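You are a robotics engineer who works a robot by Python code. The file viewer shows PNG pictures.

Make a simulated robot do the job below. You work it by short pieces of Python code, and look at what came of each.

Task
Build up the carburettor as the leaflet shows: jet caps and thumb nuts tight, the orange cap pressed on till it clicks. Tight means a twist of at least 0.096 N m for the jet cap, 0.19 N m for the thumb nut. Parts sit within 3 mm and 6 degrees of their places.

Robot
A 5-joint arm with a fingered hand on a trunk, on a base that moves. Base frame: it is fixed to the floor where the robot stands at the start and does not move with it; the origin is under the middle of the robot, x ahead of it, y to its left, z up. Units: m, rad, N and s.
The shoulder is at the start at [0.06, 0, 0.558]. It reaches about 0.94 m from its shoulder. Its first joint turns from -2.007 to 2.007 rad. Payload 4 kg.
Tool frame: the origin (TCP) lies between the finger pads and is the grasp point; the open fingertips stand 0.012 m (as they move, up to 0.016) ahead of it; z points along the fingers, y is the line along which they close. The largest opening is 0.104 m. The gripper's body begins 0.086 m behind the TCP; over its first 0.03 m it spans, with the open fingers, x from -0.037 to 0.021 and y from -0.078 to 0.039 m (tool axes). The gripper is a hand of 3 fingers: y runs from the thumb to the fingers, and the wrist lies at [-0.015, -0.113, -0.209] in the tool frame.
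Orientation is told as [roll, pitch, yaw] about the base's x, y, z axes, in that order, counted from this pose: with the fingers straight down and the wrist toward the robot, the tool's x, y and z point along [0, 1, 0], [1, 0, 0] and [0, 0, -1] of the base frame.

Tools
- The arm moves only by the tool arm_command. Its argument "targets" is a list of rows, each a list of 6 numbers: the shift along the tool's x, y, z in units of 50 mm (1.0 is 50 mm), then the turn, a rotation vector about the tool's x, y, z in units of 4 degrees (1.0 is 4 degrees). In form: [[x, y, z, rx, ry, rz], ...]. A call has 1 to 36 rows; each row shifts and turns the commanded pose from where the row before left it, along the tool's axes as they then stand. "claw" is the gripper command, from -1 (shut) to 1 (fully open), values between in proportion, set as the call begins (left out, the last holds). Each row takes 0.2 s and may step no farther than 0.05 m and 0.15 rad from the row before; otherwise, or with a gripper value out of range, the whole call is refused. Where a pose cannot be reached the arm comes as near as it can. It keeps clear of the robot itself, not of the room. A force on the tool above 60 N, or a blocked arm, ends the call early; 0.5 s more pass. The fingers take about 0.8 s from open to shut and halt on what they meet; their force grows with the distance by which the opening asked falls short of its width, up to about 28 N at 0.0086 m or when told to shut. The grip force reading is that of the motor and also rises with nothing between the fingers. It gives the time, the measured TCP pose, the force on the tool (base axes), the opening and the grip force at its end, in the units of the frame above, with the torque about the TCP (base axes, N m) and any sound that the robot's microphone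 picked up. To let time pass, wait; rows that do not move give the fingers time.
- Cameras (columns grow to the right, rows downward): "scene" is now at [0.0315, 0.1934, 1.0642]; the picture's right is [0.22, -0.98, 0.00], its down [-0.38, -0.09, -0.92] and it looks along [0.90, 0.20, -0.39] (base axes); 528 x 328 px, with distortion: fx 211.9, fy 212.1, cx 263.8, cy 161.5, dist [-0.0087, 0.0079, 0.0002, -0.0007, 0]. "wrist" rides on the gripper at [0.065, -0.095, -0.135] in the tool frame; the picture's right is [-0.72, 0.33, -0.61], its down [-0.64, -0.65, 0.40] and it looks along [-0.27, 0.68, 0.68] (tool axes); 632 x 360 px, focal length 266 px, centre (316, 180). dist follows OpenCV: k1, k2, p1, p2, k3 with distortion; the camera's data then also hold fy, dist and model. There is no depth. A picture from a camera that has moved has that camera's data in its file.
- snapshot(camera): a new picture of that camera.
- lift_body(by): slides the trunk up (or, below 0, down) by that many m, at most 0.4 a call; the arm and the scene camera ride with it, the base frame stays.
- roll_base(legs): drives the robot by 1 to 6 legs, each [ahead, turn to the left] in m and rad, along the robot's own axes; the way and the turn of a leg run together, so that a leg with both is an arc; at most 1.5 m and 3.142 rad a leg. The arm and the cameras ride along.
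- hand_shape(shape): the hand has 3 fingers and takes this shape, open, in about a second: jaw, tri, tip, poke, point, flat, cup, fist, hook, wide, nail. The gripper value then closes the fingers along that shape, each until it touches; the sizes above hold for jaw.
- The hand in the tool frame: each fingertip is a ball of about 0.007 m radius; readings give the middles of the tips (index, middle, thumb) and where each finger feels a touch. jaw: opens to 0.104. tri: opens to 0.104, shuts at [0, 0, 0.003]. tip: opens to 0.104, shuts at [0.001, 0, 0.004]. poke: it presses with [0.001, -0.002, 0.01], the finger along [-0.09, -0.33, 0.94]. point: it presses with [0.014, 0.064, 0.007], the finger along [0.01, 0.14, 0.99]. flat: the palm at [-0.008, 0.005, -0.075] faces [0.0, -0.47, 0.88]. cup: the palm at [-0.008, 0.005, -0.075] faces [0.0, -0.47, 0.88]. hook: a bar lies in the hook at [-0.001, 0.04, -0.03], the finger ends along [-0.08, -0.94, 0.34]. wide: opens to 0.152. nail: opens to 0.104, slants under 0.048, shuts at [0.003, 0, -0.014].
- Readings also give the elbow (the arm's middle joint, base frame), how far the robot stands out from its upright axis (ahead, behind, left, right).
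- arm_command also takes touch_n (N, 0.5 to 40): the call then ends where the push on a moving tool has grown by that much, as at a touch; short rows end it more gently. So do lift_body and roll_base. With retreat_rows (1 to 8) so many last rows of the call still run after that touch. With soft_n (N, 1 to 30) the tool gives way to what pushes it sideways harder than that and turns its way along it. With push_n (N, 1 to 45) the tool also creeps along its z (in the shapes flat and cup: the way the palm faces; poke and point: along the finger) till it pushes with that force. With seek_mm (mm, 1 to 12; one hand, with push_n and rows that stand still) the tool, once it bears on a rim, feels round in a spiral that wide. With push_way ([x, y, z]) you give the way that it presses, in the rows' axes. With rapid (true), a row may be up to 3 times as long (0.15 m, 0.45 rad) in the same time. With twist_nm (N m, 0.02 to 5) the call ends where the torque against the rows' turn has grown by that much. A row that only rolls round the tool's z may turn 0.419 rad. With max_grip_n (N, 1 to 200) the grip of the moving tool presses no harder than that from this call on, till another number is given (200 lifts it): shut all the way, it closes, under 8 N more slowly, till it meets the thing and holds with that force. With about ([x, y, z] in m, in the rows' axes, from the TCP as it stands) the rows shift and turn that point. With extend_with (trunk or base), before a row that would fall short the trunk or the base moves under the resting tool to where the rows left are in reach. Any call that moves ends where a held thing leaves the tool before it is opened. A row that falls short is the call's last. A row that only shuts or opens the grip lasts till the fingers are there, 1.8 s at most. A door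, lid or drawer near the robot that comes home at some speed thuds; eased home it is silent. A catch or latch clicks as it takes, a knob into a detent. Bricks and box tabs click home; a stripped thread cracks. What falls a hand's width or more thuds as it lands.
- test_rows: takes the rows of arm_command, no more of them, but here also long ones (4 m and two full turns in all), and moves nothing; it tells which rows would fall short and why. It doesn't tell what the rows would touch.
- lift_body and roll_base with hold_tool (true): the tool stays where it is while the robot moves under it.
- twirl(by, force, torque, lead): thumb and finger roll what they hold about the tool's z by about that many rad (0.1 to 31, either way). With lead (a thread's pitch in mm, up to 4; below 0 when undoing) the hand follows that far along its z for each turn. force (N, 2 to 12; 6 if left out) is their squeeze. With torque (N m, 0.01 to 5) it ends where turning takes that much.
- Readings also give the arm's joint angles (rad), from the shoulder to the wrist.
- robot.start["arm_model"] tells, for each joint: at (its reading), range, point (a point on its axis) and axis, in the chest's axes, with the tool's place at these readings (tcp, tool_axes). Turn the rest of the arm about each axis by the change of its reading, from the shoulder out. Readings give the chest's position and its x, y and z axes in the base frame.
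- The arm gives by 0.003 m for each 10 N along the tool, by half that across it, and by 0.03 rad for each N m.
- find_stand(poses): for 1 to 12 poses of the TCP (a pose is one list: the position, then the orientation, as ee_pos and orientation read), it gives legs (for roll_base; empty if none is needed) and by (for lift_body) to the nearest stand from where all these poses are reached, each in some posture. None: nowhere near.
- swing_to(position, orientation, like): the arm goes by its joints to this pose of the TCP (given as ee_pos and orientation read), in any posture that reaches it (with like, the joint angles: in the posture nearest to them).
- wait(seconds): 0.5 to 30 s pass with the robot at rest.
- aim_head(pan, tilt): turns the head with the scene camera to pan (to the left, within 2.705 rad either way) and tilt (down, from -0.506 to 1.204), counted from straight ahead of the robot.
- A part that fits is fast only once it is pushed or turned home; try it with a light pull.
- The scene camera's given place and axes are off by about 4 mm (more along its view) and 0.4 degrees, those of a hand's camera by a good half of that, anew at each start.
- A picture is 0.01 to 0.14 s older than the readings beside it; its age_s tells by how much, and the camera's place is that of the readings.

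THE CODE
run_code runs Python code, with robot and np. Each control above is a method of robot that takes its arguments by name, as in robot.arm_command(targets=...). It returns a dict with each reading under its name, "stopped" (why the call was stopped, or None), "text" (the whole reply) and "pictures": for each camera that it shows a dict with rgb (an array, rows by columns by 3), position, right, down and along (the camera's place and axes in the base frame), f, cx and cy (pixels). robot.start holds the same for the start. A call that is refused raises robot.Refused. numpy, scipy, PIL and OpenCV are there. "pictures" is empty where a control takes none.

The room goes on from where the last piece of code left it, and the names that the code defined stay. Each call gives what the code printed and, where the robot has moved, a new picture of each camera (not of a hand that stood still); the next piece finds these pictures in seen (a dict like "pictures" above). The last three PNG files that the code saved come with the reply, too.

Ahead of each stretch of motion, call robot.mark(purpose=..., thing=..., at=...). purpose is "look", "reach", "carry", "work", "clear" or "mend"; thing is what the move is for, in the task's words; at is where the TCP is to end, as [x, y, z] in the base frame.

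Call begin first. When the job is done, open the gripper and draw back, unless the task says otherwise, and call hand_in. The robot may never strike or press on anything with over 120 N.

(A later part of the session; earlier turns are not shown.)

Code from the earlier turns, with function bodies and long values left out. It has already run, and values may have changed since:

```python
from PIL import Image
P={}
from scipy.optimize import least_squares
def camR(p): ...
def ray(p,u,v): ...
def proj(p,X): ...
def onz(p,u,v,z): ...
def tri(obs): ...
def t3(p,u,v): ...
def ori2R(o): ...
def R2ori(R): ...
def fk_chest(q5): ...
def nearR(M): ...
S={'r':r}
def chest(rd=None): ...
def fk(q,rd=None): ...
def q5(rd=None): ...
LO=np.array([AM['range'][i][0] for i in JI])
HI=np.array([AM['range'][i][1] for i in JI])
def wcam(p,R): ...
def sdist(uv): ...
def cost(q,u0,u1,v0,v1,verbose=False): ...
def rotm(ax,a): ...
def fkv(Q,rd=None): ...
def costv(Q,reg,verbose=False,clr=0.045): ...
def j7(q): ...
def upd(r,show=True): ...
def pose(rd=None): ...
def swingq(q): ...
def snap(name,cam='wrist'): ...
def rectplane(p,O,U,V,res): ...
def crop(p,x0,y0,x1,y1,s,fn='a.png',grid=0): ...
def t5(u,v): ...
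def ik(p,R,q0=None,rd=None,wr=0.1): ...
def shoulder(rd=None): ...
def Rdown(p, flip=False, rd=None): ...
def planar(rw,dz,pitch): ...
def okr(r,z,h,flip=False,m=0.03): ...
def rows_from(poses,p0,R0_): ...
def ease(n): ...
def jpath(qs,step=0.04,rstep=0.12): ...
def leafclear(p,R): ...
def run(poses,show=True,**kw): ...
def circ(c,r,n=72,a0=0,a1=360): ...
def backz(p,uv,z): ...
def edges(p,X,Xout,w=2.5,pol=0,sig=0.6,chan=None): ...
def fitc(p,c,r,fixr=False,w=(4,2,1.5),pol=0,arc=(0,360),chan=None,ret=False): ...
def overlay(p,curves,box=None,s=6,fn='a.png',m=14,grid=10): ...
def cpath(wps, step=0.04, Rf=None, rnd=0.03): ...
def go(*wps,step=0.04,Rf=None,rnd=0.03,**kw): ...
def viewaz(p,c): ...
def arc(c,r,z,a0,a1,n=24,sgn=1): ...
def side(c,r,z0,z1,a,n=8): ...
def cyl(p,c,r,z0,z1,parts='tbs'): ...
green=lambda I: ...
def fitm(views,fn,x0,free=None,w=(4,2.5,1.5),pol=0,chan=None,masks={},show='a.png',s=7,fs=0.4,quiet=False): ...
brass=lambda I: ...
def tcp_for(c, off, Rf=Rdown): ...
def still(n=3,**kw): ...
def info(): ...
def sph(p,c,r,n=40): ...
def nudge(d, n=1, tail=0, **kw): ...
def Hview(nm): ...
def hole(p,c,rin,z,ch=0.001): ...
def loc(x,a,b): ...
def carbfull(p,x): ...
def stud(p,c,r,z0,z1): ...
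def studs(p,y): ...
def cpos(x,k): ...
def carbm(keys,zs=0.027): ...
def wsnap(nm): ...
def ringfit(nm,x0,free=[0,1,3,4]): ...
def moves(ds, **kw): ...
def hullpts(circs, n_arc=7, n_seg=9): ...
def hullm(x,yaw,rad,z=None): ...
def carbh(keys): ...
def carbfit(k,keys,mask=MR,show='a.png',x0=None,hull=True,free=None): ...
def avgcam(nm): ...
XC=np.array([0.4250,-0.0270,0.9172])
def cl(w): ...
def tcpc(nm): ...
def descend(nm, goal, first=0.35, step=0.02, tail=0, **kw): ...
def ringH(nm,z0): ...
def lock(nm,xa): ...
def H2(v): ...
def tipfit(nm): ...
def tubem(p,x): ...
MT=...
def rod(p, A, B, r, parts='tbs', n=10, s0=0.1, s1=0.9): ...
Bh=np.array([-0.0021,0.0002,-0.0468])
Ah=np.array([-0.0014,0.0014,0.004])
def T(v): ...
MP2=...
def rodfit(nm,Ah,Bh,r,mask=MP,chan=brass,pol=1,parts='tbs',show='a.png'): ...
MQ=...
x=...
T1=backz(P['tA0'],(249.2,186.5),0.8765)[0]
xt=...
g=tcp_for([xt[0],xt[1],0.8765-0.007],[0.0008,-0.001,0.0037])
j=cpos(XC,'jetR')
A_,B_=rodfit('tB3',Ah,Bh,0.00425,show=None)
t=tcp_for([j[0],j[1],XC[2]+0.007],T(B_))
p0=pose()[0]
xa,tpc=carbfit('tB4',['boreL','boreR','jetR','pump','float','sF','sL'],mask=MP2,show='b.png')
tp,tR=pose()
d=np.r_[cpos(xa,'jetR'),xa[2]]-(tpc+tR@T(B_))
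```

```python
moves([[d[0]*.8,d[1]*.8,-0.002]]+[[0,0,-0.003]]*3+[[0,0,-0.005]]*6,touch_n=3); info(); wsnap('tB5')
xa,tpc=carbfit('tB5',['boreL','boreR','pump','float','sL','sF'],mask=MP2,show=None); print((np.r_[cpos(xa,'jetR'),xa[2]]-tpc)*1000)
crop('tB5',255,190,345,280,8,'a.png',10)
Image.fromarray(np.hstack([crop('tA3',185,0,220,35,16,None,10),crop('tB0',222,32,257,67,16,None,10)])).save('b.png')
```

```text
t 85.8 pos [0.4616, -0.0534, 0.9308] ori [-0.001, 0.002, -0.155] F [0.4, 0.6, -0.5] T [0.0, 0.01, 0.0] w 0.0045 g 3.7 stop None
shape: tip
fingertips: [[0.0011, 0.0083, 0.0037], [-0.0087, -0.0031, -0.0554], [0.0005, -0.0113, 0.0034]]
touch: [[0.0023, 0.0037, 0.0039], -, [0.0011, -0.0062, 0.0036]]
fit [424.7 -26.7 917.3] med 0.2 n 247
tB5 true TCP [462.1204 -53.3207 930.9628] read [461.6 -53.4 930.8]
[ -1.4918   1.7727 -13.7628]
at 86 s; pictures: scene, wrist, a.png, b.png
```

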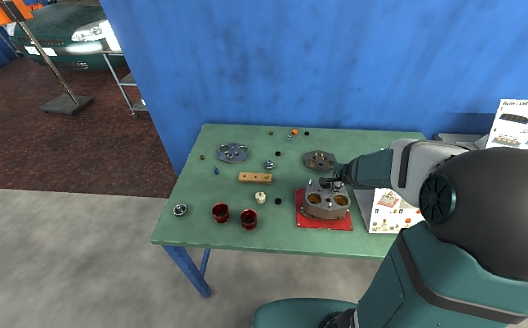

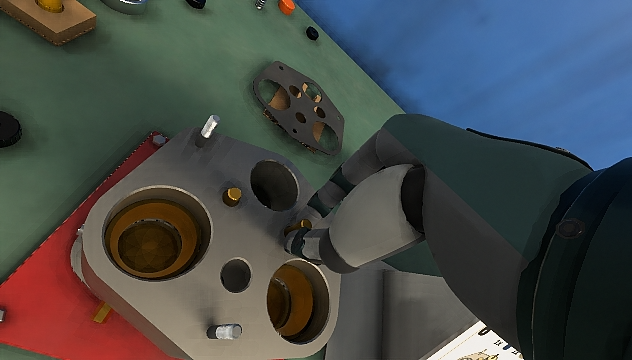

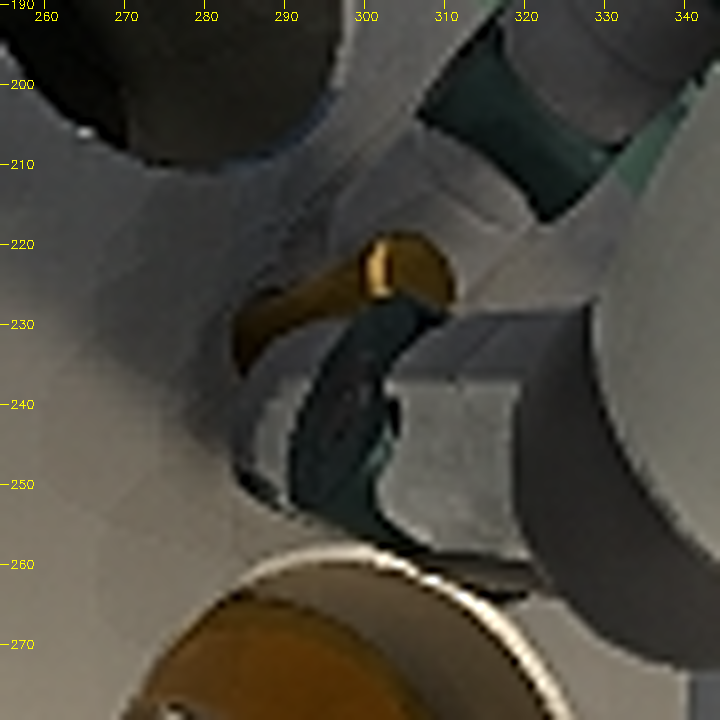

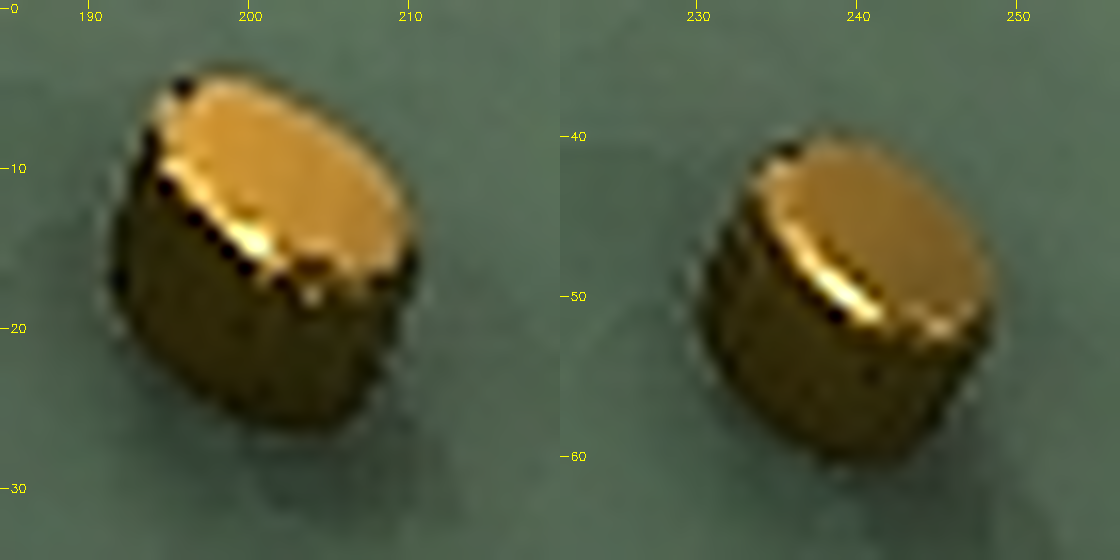

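```python
robot.mark(purpose='clear',thing='emulsion tube',at=[0.462,-0.05,0.97])
moves([[0,0,0],[0,0,0]],claw=cl(0.034))
go([0.462,-0.053,0.968],step=0.03); wsnap('tB6')
xa,tpc=carbfit('tB6',['boreL','boreR','pump','float','sF','sL'],mask=MQ,show=None); lock('tB6',xa)
for k in('jetL','jetR'):
    j=cpos(XC,k); x=fitm(['tB6'],lambda p,x:cyl(p,j,0.0042,XC[2],x[0],'t'),[XC[2]+0.008],chan=brass,pol=1,masks={'tB6':MQ},show=None); print('tube protrudes',x-XC[2])
crop('tB6',190,190,300,270,10,'b.png',10)
ZB=0.8215
c0=backz(P['tB0'],(239.7,50),ZB+0.007)[0]
xk=fitm(['tB0'],lambda p,x:cyl(p,x[:2],x[2],ZB,x[3],'tbs'),[c0[0],c0[1],0.009,ZB+0.014],chan=brass,pol=1,s=14,w=(3,2,1.2))
c0=backz(P['tA3'],(201,15.3),ZB+0.007)[0]
xk2=fitm(['tA3'],lambda p,x:cyl(p,x[:2],x[2],ZB,x[3],'tbs'),[c0[0],c0[1],0.009,ZB+0.014],chan=brass,pol=1,show=None,w=(3,2,1.2))
```

```text
t 87.3 pos [0.4616, -0.0534, 0.9308] ori [-0.001, 0.002, -0.155] F [-1.3, -0.8, 0.6] T [0.01, 0.03, 0.0] w 0.0323 g 0.0 stop None
t 88.3 pos [0.4613, -0.0541, 0.9686] ori [-0.001, 0.0, -0.155] F [0.7, -1.1, -0.6] T [0.01, 0.0, 0.02] w 0.0323 g 0.2 stop None
   err [-0.7 -1.1  0.6] [-0.001   0.0002  0.0009]
fit [424.4 -26.7 918.6] med 0.19 n 257
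tB6 true TCP [461.9855 -53.4822 967.6858] read [461.3 -54.1 968.6]
fit [923.8] med 0.48 n 24
tube protrudes [0.0066]
fit [924.3] med 0.33 n 25
tube protrudes [0.0071]
fit [699.9 504.4   9.7 834.4] med 0.18 n 66
fit [701.7 506.    9.7 833.3] med 0.15 n 63
at 88 s; pictures: scene, wrist, b.png, a.png
```

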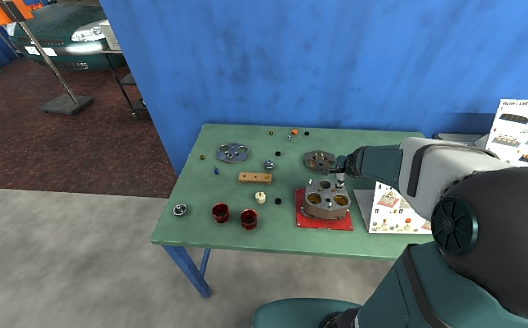

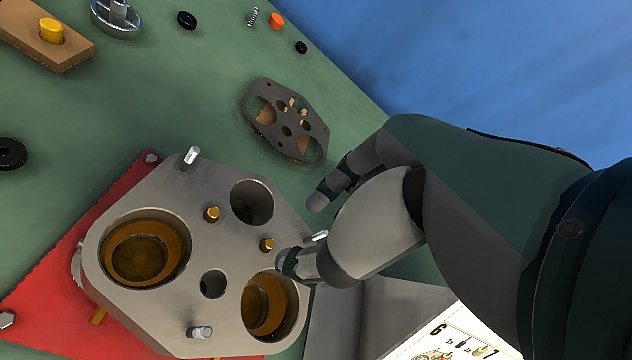

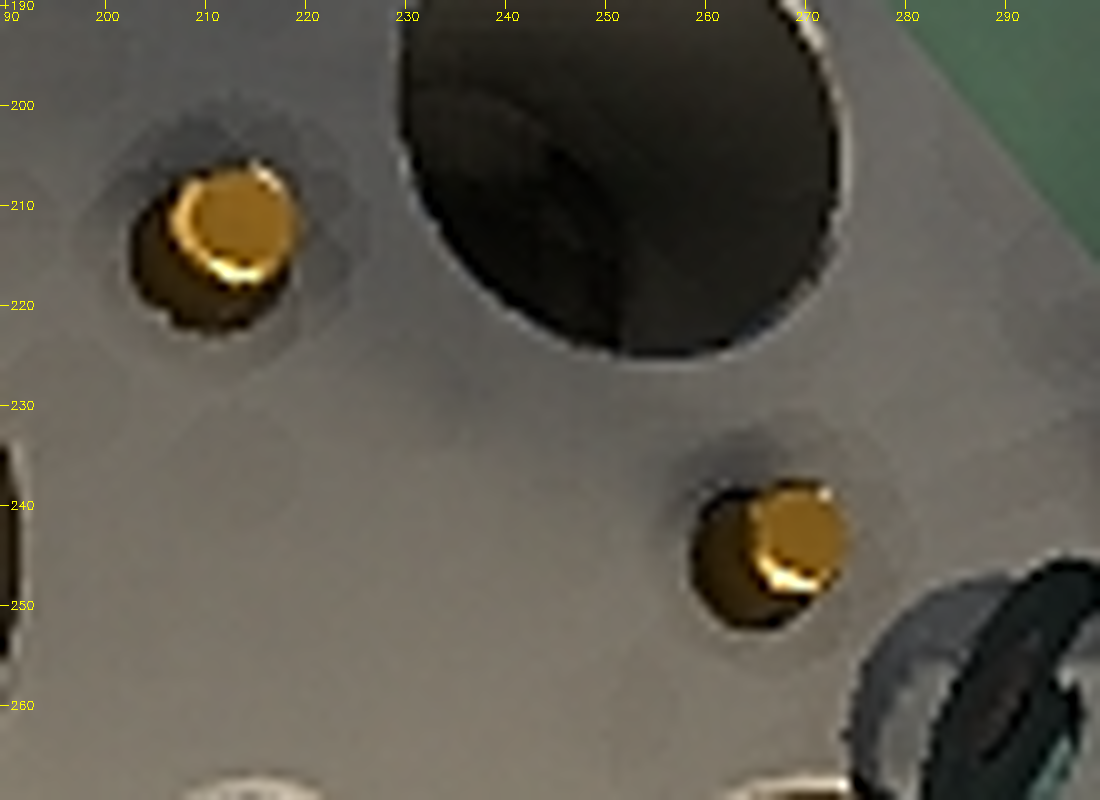

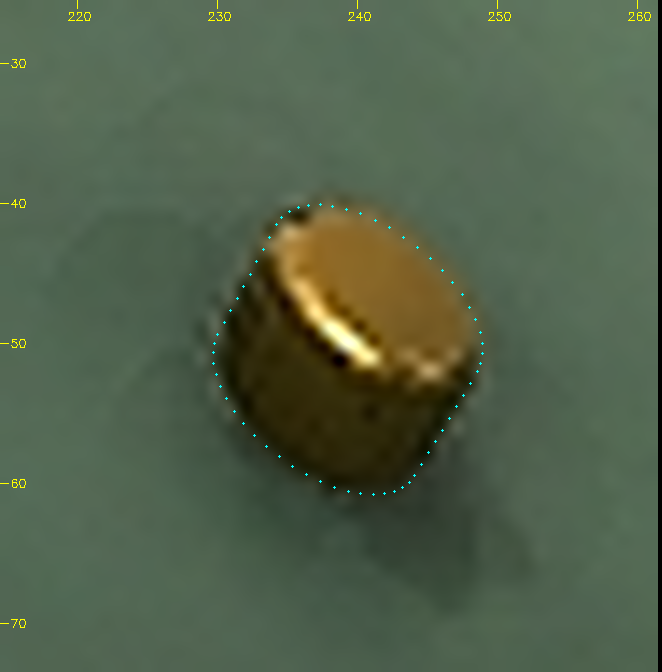

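```python
K1=np.array([0.699,0.5035,ZB])
robot.mark(purpose='reach',thing='jet cap',at=[K1[0],K1[1],ZB+0.012])
go([0.465,-0.04,1.0],[0.55,0.25,0.99],[K1[0]-0.065,K1[1],0.915],rnd=0.06)
r=upd(robot.roll_base(legs=[[0.065,0]])); print(r['robot x, y, heading'],r['chest position'])
go(K1+[0,0,0.04],step=0.025); wsnap('kA0')
c0=K1
xk=fitm(['kA0'],lambda p,x:cyl(p,x[:2],x[2],ZB,x[3],'tbs'),[c0[0],c0[1],0.0094,ZB+0.0135],chan=brass,pol=1,s=14,w=(6,3,1.2),masks={'kA0':MQ},free=[0,1])
print(S['r']['joint angles'])
```

```text
t 92.2 pos [0.6388, 0.5033, 0.9149] ori [-0.001, -0.006, 0.668] F [1.1, 0.0, 0.6] T [0.0, -0.03, -0.03] w 0.0323 g 0.1 stop None
   err [ 4.8 -0.2 -0.1] [ 0.0029 -0.0053 -0.0024]
t 93.5 pos [0.7025, 0.5015, 0.9154] ori [0.001, -0.006, 0.667] F [0.0, -0.1, 0.3] T [0.06, -0.01, 0.02] w 0.0323 g 0.1 stop None
[0.0299, -0.0003, 0.004] [0.0288, 0.0002, 1.046]
t 94.8 pos [0.6978, 0.5043, 0.8621] ori [0.002, -0.006, 0.668] F [0.7, 0.3, -0.3] T [0.01, 0.01, 0.02] w 0.0323 g 0.0 stop None
   err [-1.2  0.8  0.6] [ 0.0053 -0.0035 -0.0027]
fit [700.7 504.4   9.4 835. ] med 0.11 n 39
[-0.674, 1.169, 0.0, 0.716, 0.0, 0.604, 0.003]
at 95 s; pictures: scene, wrist, a.png
```

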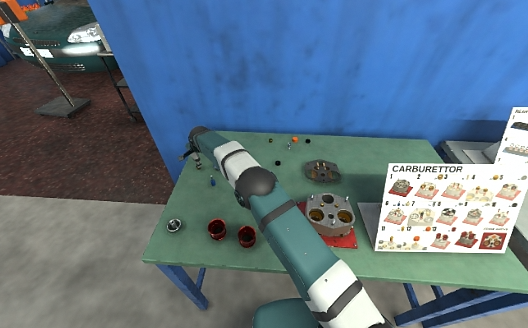

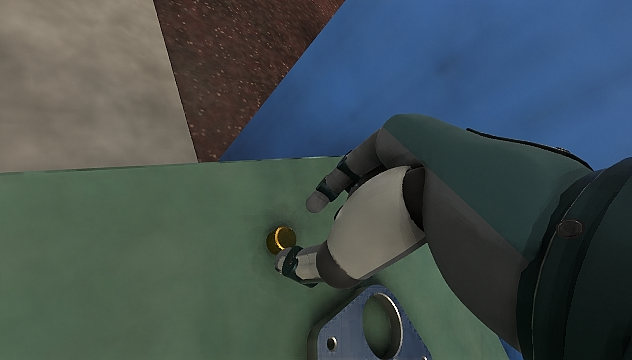

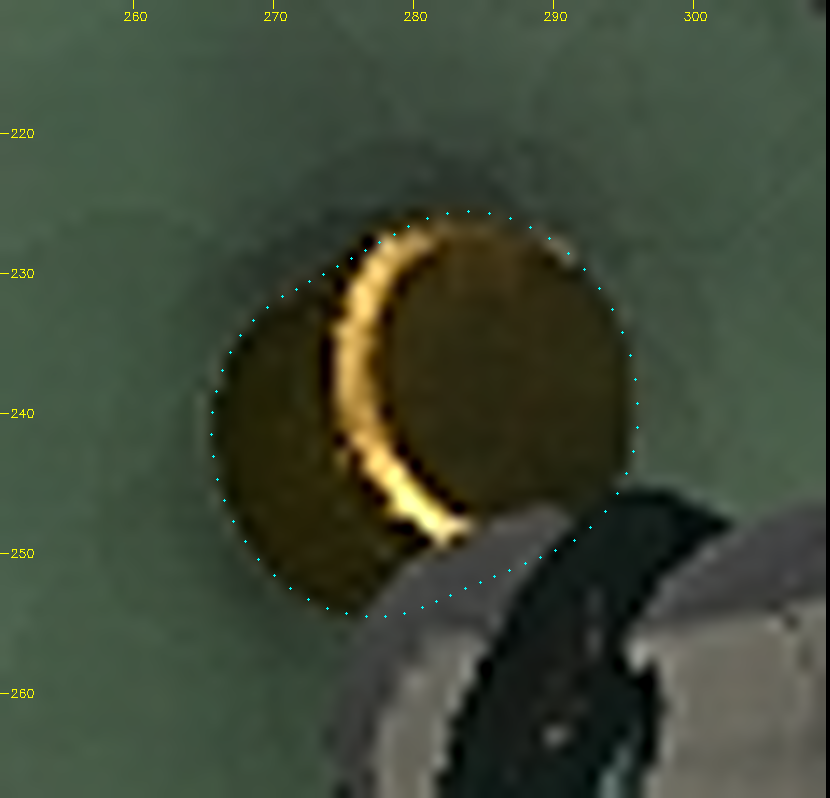

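```python
PIN=[0.0005,-0.001,0.0037]
g=tcp_for([xk[0],xk[1],ZB+0.0085],PIN)
descend('kA0',g,first=0.5,step=0.012,touch_n=3); info(); wsnap('kA1')
still(1,claw=-1,max_grip_n=10); info(); wsnap('kA2')
MK=[(279,255),(281,243),(288,236),(294,232),(300,230),(312,231),(328,228),(400,110),(632,160),(632,360),(440,360),(320,275),(290,264)]
def capH(nm,r,hh,z0,chan=brass,pol=1,mask=MK,show='a.png',free=[0,1],x0=(-0.001,0.0005)):
    h=Hview(nm); return fitm([h],lambda p,x:cyl(p,x[:2],x[3],x[2],x[2]+x[4],'tbs'),[x0[0],x0[1],z0,r,hh],free=free,chan=chan,pol=pol,masks={h:mask},w=(3,2,1.2),s=14,show=show)
zb=ZB-tcpc('kA2')[2]
capH('kA1',0.0094,0.0135,zb,mask=MQ,show=None,free=[0,1,3,4])
xh=capH('kA2',0.0094,0.0135,zb)
```

```text
t 96.3 pos [0.7025, 0.5045, 0.8326] ori [0.002, -0.006, 0.668] F [0.1, -0.4, 0.4] T [-0.02, -0.01, 0.0] w 0.0323 g 0.1 stop None
shape: tip
fingertips: [[0.0005, 0.0234, 0.0042], [-0.0089, -0.0038, -0.0475], [0.0, -0.0248, 0.0031]]
t 97.2 pos [0.702, 0.505, 0.8324] ori [0.002, -0.008, 0.668] F [0.5, 1.0, 0.3] T [-0.01, -0.04, -0.01] w 0.0081 g 8.3 stop None
mean force: [-0.17, 0.06, 0.73]
shape: tip
fingertips: [[0.0006, 0.0129, 0.004], [-0.0091, -0.0041, -0.0466], [-0.0003, -0.0169, 0.0032]]
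touch: [[0.0011, 0.0091, 0.0063], -, [0.0006, -0.0111, 0.003]]
fit [ -2.4   1.  -11.9   9.4  12.6] med 0.11 n 39
fit [ -0.8   0.9 -11.9   9.4  13.5] med 0.22 n 34
at 97 s; pictures: scene, wrist, a.png
```

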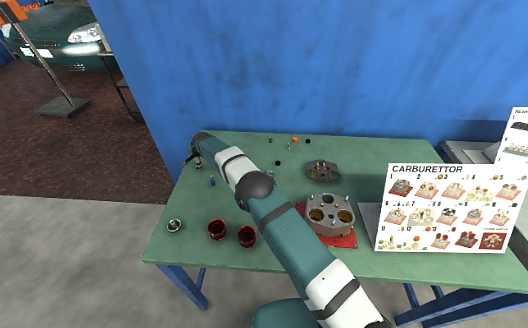

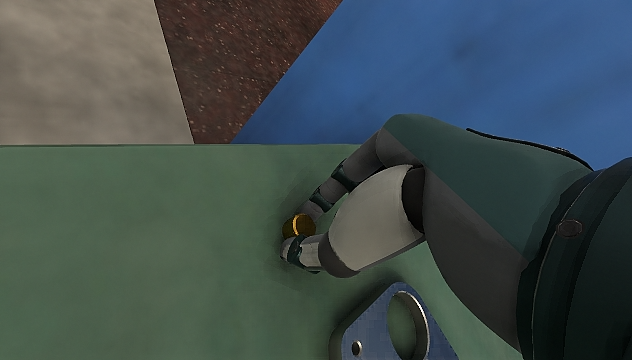

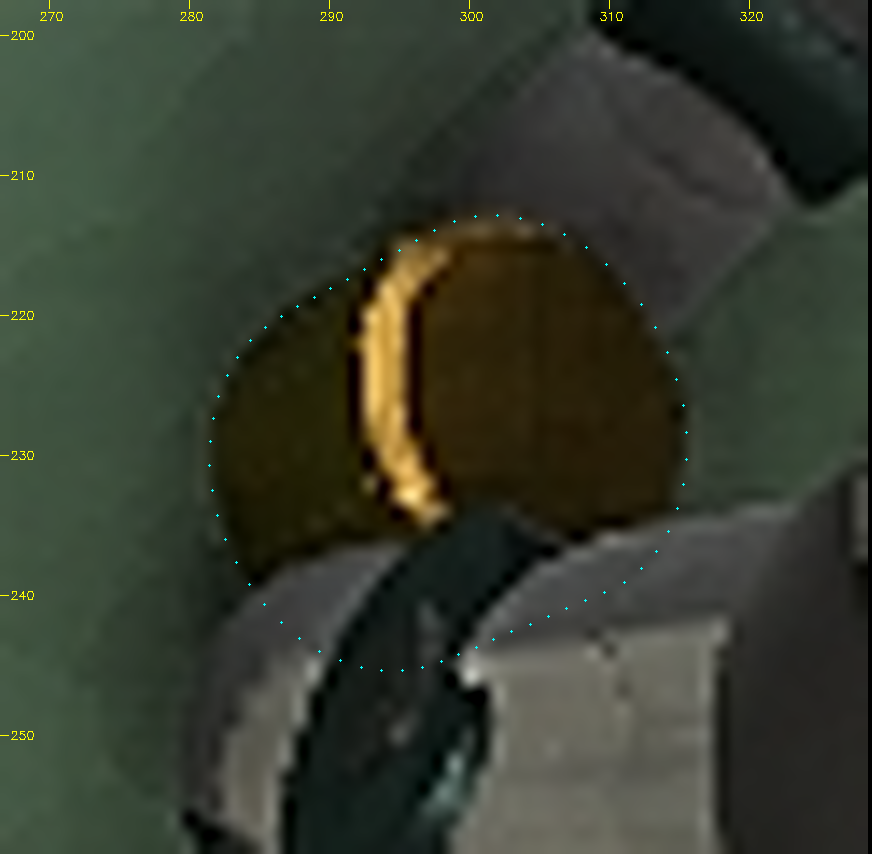

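```python
robot.mark(purpose='carry',thing='jet cap',at=[0.462,-0.004,0.932])
p0=pose()[0]
go(p0+[0,0,0.07],[0.64,0.36,0.97],rnd=0.04); wsnap('kA3')
r=upd(robot.roll_base(legs=[[-0.06,0]])); print(r['robot x, y, heading'],r['chest position'])
xh=capH('kA3',0.0094,0.0128,-0.0112,show=None); Kh=np.array([xh[0],xh[1],-0.0112])
j=cpos(XC,'jetL'); t=tcp_for([j[0],j[1],XC[2]+0.008+0.009],T(Kh))
go([0.5,0.1,0.99],t+[0,0,0.04],t+[0,0,0.01],t,rnd=0.035); info(); wsnap('kA4')
MK2=[(279,255),(279,228),(286,217),(298,205),(308,192),(330,165),(385,112),(632,160),(632,360),(440,360),(430,248),(350,280),(320,277),(290,266)]
xa,tpc=carbfit('kA4',['boreL','boreR','pump','sF','sL'],mask=MK2,show='b.png')
xh=capH('kA4',0.0094,0.0128,-0.0112)
tp,tR=pose(); d=np.r_[cpos(xa,'jetL'),xa[2]]-(tpc+tR@T(Kh)); print(d*1000)
```

```text
t 99.3 pos [0.6426, 0.3605, 0.9707] ori [0.002, 0.008, 0.554] F [0.5, 0.0, -0.4] T [-0.02, 0.0, 0.02] w 0.0122 g 10.2 stop None
   err [2.6 0.5 0.7] [-0.0025  0.0079 -0.0017]
t 100.5 pos [0.5826, 0.3606, 0.9725] ori [0.0, 0.009, 0.554] F [0.8, -0.3, 0.0] T [-0.03, -0.02, -0.02] w 0.0122 g 10.4 stop None
[-0.0308, 0.0001, -0.002] [-0.0309, 0.0, 1.0468]
fit [  0.5   0.3 -11.2   9.4  12.8] med 0.16 n 40
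t 103.4 pos [0.4601, -0.0049, 0.9442] ori [-0.001, 0.002, -0.045] F [-0.7, -0.5, -0.7] T [-0.01, -0.03, -0.02] w 0.0123 g 9.8 stop None
   err [-0.7384 -1.0474 -1.2   ] [-0.0009  0.002  -0.0013]
shape: tip
fingertips: [[0.002, 0.0127, 0.0039], [-0.0093, -0.002, -0.06], [0.0006, -0.0143, 0.0028]]
touch: [[0.0006, 0.0083, 0.0034], -, [0.0008, -0.0099, 0.0019]]
fit [425.  -27.5 916.8] med 0.23 n 179
kA4 true TCP [459.5862  -4.1583 944.7239] read [460.1  -4.9 944.2]
fit [  0.6   0.1 -11.2   9.4  12.8] med 0.16 n 35
[  1.2747   0.3166 -16.3226]
at 103 s; pictures: scene, wrist, b.png, a.png
```

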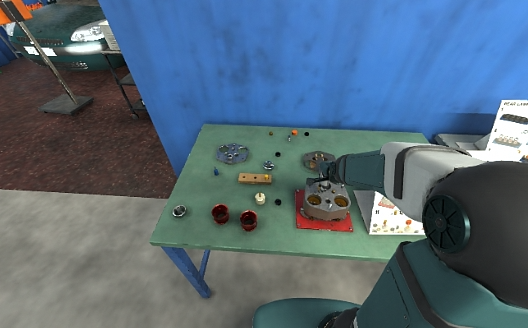

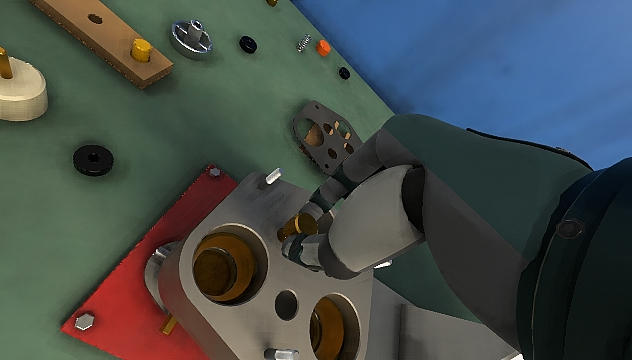

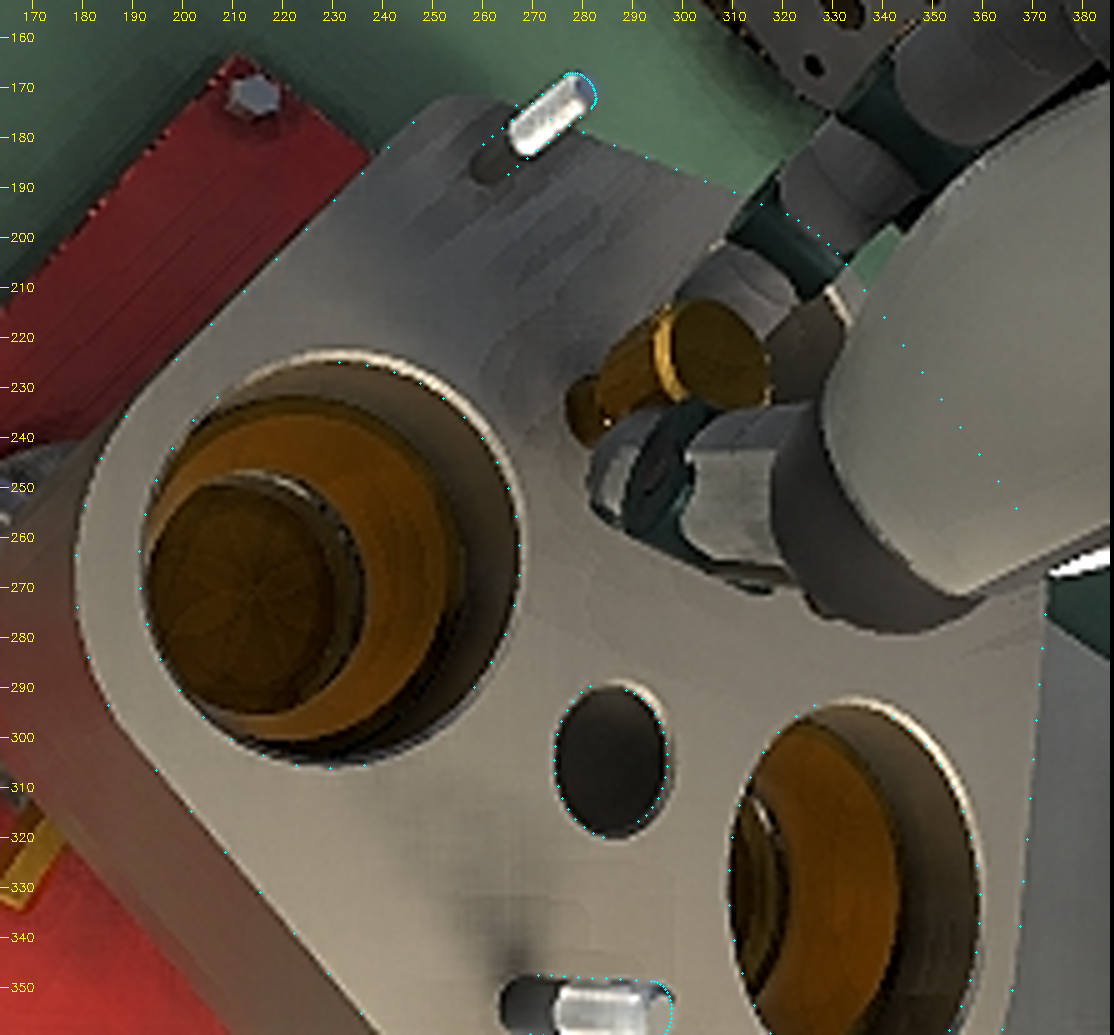

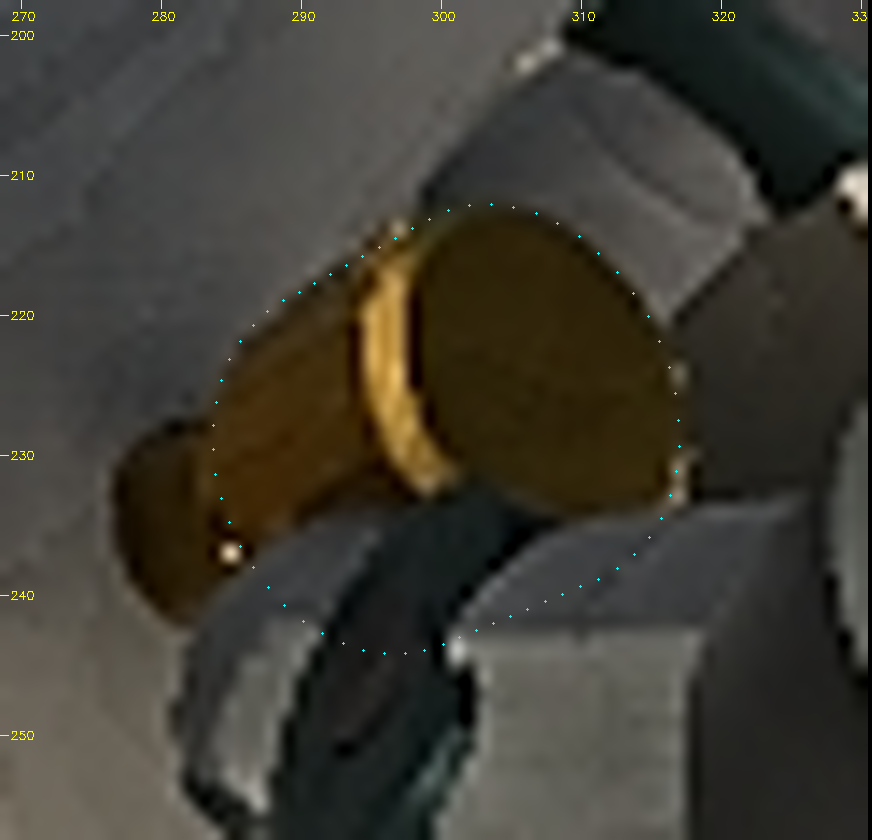

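```python
moves([[0.0019,0,-0.003],[0,0,-0.003]]+[[0,0,-0.0015]]*8,touch_n=2.5); info(); wsnap('kA5')
xa,tpc=carbfit('kA5',['boreL','boreR','pump','sF','sL'],mask=MK2,show=None); print((np.r_[cpos(xa,'jetL'),xa[2]]-tpc)*1000)
xh=capH('kA5',0.0094,0.0128,-0.0105)
```

```text
t 105.8 pos [0.4623, -0.0056, 0.9301] ori [-0.002, -0.003, -0.044] F [0.5, 0.6, 1.2] T [0.0, -0.03, 0.01] w 0.0125 g 9.7 stop stopped in row 10: the force on the tool changed by as much as was asked; the commanded pose now lies on the row's line, as far along as the tool got
shape: tip
fingertips: [[0.0007, 0.0114, 0.0039], [-0.0093, -0.002, -0.06], [0.0012, -0.0155, 0.0026]]
touch: [[0.0003, 0.0067, 0.0039], -, [0.0004, -0.0109, 0.002]]
stopped in row 10: the force on the tool changed by as much as was asked; the commanded pose now lies on the row's line, as far along as the tool got
fit [424.9 -27.6 917.5] med 0.2 n 160
kA5 true TCP [462.645   -4.4797 929.7131] read [462.3  -5.6 930.1]
[ -1.282    0.9261 -12.5131]
fit [  0.    0.3 -10.5   9.4  12.8] med 0.25 n 38
at 106 s; pictures: scene, wrist, a.png
```

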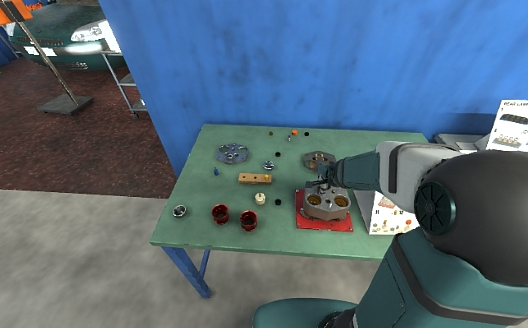

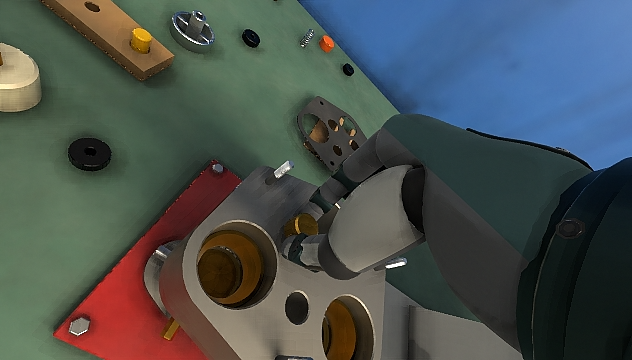

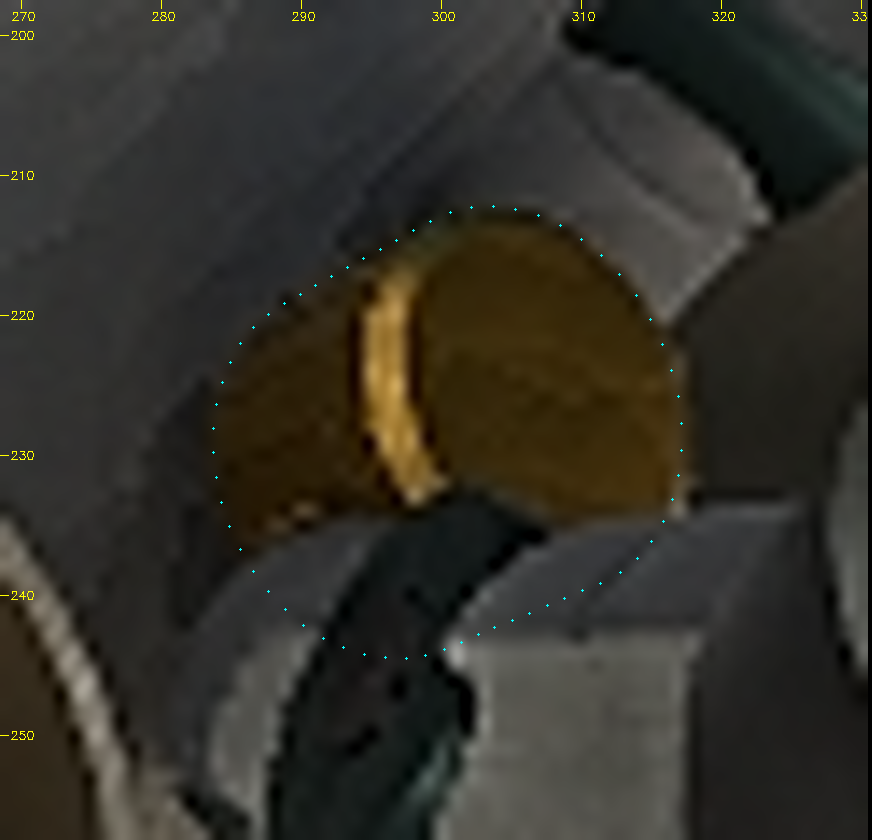

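```python
robot.mark(purpose='work',thing='jet cap',at=S['r']['ee_pos'])
r=upd(robot.twirl(by=12,force=10,torque=0.135,lead=0.5)); print(r['text']); wsnap('kA6')
xa,tpc=carbfit('kA6',['boreL','boreR','pump','sF','sL'],mask=MK2,show=None); print((np.r_[cpos(xa,'jetL'),xa[2]]-tpc)*1000)
Image.fromarray(np.hstack([crop(k,265,190,335,270,10,None,10) for k in('kA5','kA6')])).save('a.png')
```

```text
t 137.9 pos [0.4623, -0.0041, 0.9285] ori [-0.002, -0.001, -0.044] F [0.2, 0.7, 0.2] T [0.02, -0.02, 0.0] w 0.0182 g 0.1 stop None
time: 137.9
ee_pos: [0.4623, -0.0041, 0.9285]
orientation: [-0.002, -0.001, -0.044]
force: [0.2, 0.7, 0.2]
wrist_torque: [0.02, -0.02, 0.0]
gripper_width: 0.0182
grip_force: 0.1
shape: tip
fingertips: [[0.0068, 0.0141, 0.0039], [-0.0088, -0.0033, -0.0521], [-0.0061, -0.0177, 0.0033]]
joint angles: [0.044, 0.065, 0.0, 2.367, 0.0, 0.065, -0.002]
elbow: [0.091, -0.0011, 1.3814]
trunk travel left (down, up): [-0.559, 0.431]
robot x, y, heading: [-0.0307, 0.0001, -0.002]
stands out: [0.535, 0.286, 0.326, 0.326]
chest position: [-0.0304, 0.0, 1.0468]
chest axes: [[1.0, -0.0006, 0.0], [0.0006, 1.0, 0.0], [0.0, 0.0, 1.0]]
head pan, tilt: [0.051, 0.78]
fingers rolled: 12.147
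strokes: 16
fit [425.1 -27.1 917.1] med 0.22 n 160
kA6 true TCP [462.2442  -4.0651 929.0118] read [462.3  -4.1 928.5]
[ -0.8813   0.5115 -11.8118]
at 138 s; pictures: scene, wrist, a.png
```

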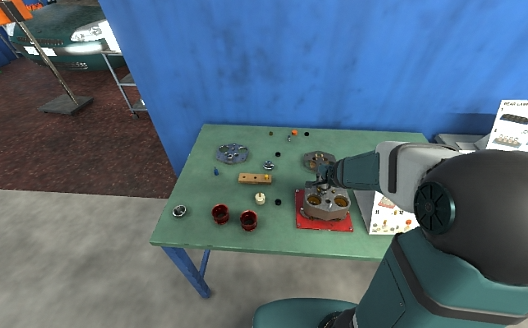

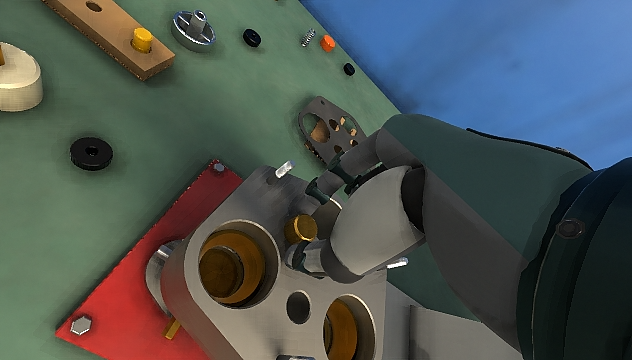

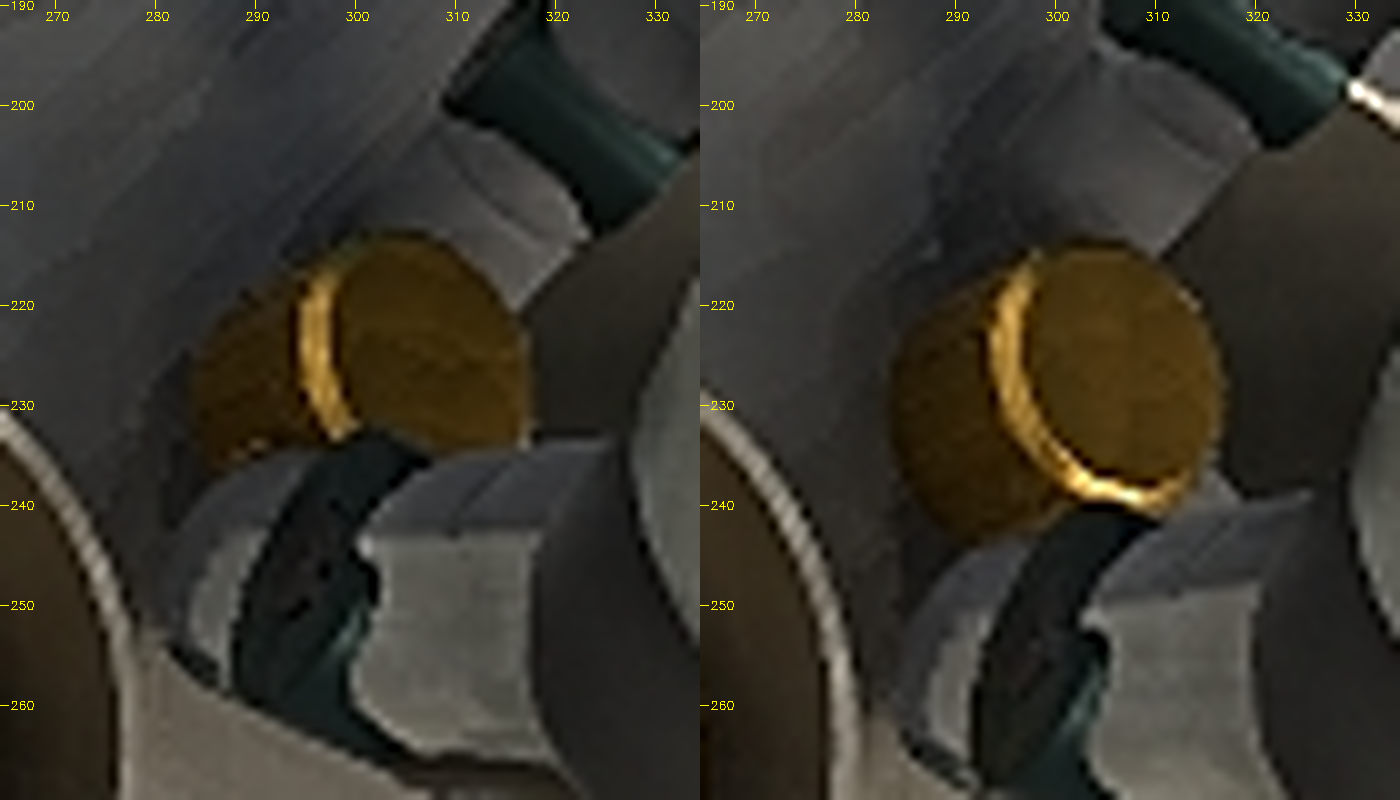

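```python
def capz(nm,key,r,hh,z0,keys,mask,cm,chan=brass,pol=1,show=None,parts='tbs',carbf=None):
    xa,tpc=carbfit(nm,keys,mask=mask,show=None); j=cpos(xa,key)
    az=np.radians(viewaz(P[nm],j)[0]); u=np.array([-np.sin(az),np.cos(az)])
    x=fitm([nm],lambda p,x:cyl(p,j+u*x[1],r,x[0],x[0]+hh,parts),[xa[2]+z0,0],chan=chan,pol=pol,masks={nm:cm},w=(3,2,1.2),s=14,show=show,quiet=True)
    print(nm,'bottom over top face',round((x[0]-xa[2])*1000,2),'side',round(x[1]*1000,2)); return x[0]-xa[2]
MK3=[(283,256),(285,247),(294,241),(303,238),(312,239),(328,236),(400,110),(632,160),(632,360),(440,360),(320,275),(290,268)]
KK=['boreL','boreR','pump','sF','sL']
capz('kA5','jetL',0.0094,0.0128,0.003,KK,MK2,MK)
capz('kA6','jetL',0.0094,0.0128,0.002,KK,MK2,MK3,show='a.png')
```

```text
fit [424.9 -27.6 917.5] med 0.2 n 160
kA5 true TCP [462.645   -4.4797 929.7131] read [462.3  -5.6 930.1]
kA5 bottom over top face 3.9 side -0.2
fit [425.1 -27.1 917.1] med 0.22 n 160
kA6 true TCP [462.2442  -4.0651 929.0118] read [462.3  -4.1 928.5]
kA6 bottom over top face 1.49 side -0.01
at 138 s; pictures: a.png
```

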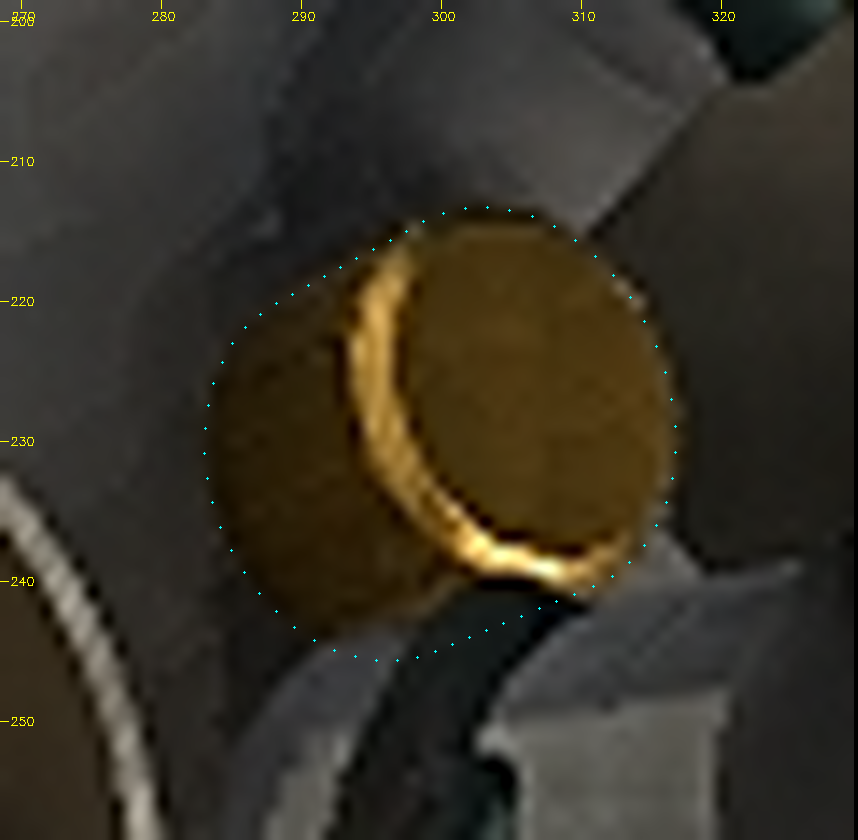

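```python
r=upd(robot.twirl(by=9,force=10,torque=0.135,lead=0.1)); info(); wsnap('kA7')
capz('kA7','jetL',0.0094,0.0128,0.001,KK,MK2,MK3,show='a.png')
```

```text
t 157.6 pos [0.4633, -0.0047, 0.9287] ori [-0.002, -0.003, -0.044] F [-0.5, -1.2, 4.8] T [0.05, -0.03, 0.0] w 0.0133 g 10.5 stop the wrist has no room to roll
mean force: [-0.52, -1.42, 3.92]
shape: tip
fingertips: [[0.0008, 0.0126, 0.0046], [-0.009, -0.0014, -0.0592], [-0.0013, -0.016, 0.0038]]
touch: [[0.0015, 0.0103, 0.0062], -, [0.0012, -0.0116, 0.0032]]
fingers rolled: 3.752
strokes: 6
stopped: the wrist has no room to roll
fit [425.3 -27.1 917.4] med 0.21 n 160
kA7 true TCP [462.8272  -4.2024 928.306 ] read [463.3  -4.7 928.7]
kA7 bottom over top face 0.84 side -0.31
at 158 s; pictures: scene, wrist, a.png
```

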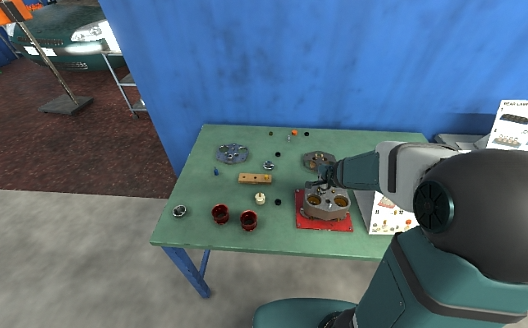

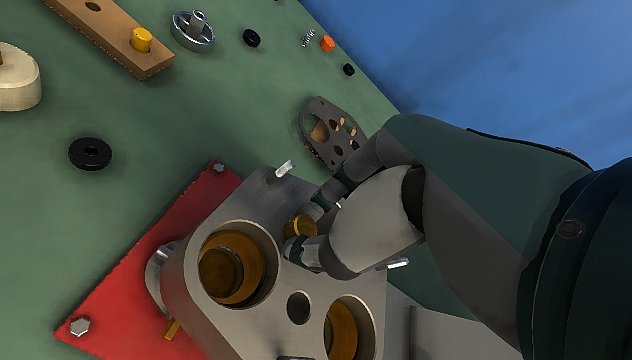

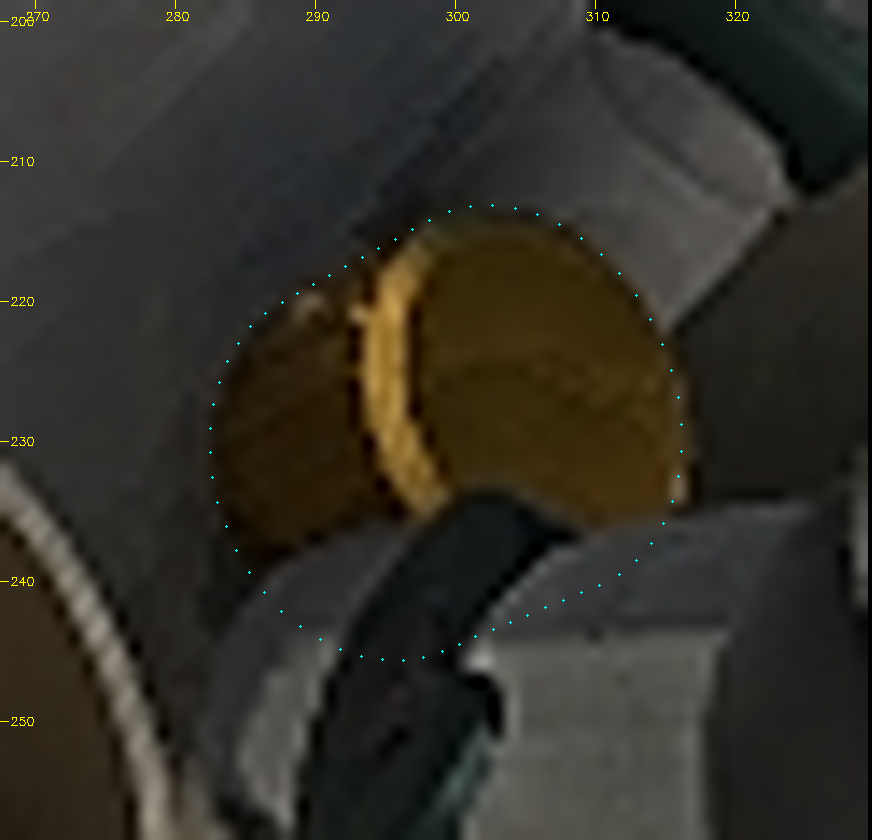

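```python
def twistpose(c,psi,off,q0=None):
    # pose with the tool point off at c and the pinch line level at yaw psi
    y=np.array([np.cos(psi),np.sin(psi),0]); off=np.array(off)
    def f(q):
        a,b=fkv(q); return np.r_[a[0]+b[0]@off-c,0.1*(b[0][:,1]-y)]
    o=least_squares(f,np.clip(q5() if q0 is None else q0,LO+1e-6,HI-1e-6),bounds=(LO,HI),xtol=1e-12,ftol=1e-12,gtol=1e-14); a,b=fkv(o.x)
    return a[0],b[0],o.x,np.abs(f(o.x)).max()
tp,tR=pose(); psi0=R2ori(Rdown(tp))[2]
for dp in (0.3,0.15,0,-0.15,-0.3,-0.45):
    a,b,q,e=twistpose(tp+tR@PIN,psi0+dp,PIN); print(dp,q,R2ori(b),e)
```

```text
0.3 [ 0.0129  0.0652  2.3743  0.0282 -0.3387] [-0.2088  0.      0.255 ] 2.220446049250313e-16
0.15 [ 0.029   0.0702  2.3609  0.0581 -0.1689] [-0.1022  0.      0.105 ] 1.1102230246251565e-16
0 [ 0.0443  0.0704  2.3626  0.0631 -0.    ] [ 0.0001  0.     -0.045 ] 1.1102230246251565e-16
-0.15 [0.0588 0.0661 2.3784 0.0445 0.17  ] [ 0.1031  0.     -0.195 ] 1.1102230246251565e-16
-0.3 [ 0.072   0.0584  2.409  -0.0004  0.3435] [ 0.2121  0.     -0.345 ] 1.1102230246251565e-16
-0.45 [ 0.0838  0.0496  2.4557 -0.0795  0.5234] [ 0.3344 -0.     -0.495 ] 2.220446049250313e-16
at 158 s; pictures: none, as the robot has not moved
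```

```python
def twistrows(psis,dz=0.0,dxy=(0,0),off=PIN):
    # rows from the present yaw through the given yaw offsets (from the straight-down yaw), about the pinch point
    tp,tR=pose(); c=tp+tR@off; ps0=R2ori(Rdown(TW['p']))[2]; cur=TW['psi']
    a,b,q,e=twistpose(c,ps0+cur,off); poses=[]; n=len(psis)
    for i,dp in enumerate(psis):
        f=min(1,(i+1)/max(1,n/2)); pa,pb,q,e=twistpose(c+f*np.array([dxy[0],dxy[1],dz]),ps0+dp,off,q); assert e<1e-4,e; poses.append((pa,pb))
    return rows_from(poses,a,b)
def curpsi():
    y=pose()[1][:,1]; return np.arctan2(y[1],y[0])-R2ori(Rdown(TW['p']))[2]
def meanT(n=8):
    a=[]
    for i in range(n):
        r=robot.wait(seconds=0.5) if False else robot.snapshot(camera='wrist')
    return a
TW={'p':pose()[0],'psi':0.0}
robot.mark(purpose='work',thing='jet cap',at=S['r']['ee_pos'])
upd(robot.arm_command(targets=twistrows([0,0,0.05,0.12,0.18,0.2],dz=0.0025),claw=cl(0.026),max_grip_n=200)); TW['psi']=0.2
print(curpsi()); still(1,claw=-1); info(); wsnap('kA8')
r=upd(robot.arm_command(targets=twistrows(list(np.arange(0.18,-0.361,-0.02))),twist_nm=0.12)); info(); print(curpsi()); wsnap('kA9')
Image.fromarray(np.hstack([crop(k,265,190,335,270,10,None,10) for k in('kA8','kA9')])).save('a.png')
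```

```text
t 160.3 pos [0.4633, -0.004, 0.9303] ori [-0.137, -0.002, 0.153] F [-0.2, 0.0, 0.2] T [0.01, 0.0, -0.03] w 0.027 g 0.1 stop None
0.19848628254143363
t 161.4 pos [0.4636, -0.0041, 0.9299] ori [-0.136, -0.001, 0.152] F [1.3, -0.4, 0.4] T [-0.02, 0.02, 0.01] w 0.0145 g 28.1 stop None
mean force: [-0.07, -0.03, 0.08]
shape: tip
fingertips: [[0.0007, 0.0113, 0.0043], [-0.0093, -0.0033, -0.0484], [0.0001, -0.0166, 0.0031]]
touch: [[0.0006, 0.0068, 0.0042], -, [0.0002, -0.0114, 0.0035]]
t 167.6 pos [0.4616, -0.0058, 0.9311] ori [0.108, -0.003, -0.203] F [-0.8, -4.4, -0.7] T [-0.02, -0.03, 0.13] w 0.0112 g 27.9 stop stopped in row 19: the torque grew by the amount asked; the commanded pose is now the measured one
shape: tip
fingertips: [[0.0007, 0.0113, 0.0043], [-0.0084, -0.0024, -0.0583], [-0.0025, -0.0149, 0.0015]]
touch: [[0.0006, 0.0078, 0.0046], -, [-0.0004, -0.0099, 0.0022]]
stopped in row 19: the torque grew by the amount asked; the commanded pose is now the measured one
-0.15924650537571697
at 168 s; pictures: scene, wrist, a.png
```

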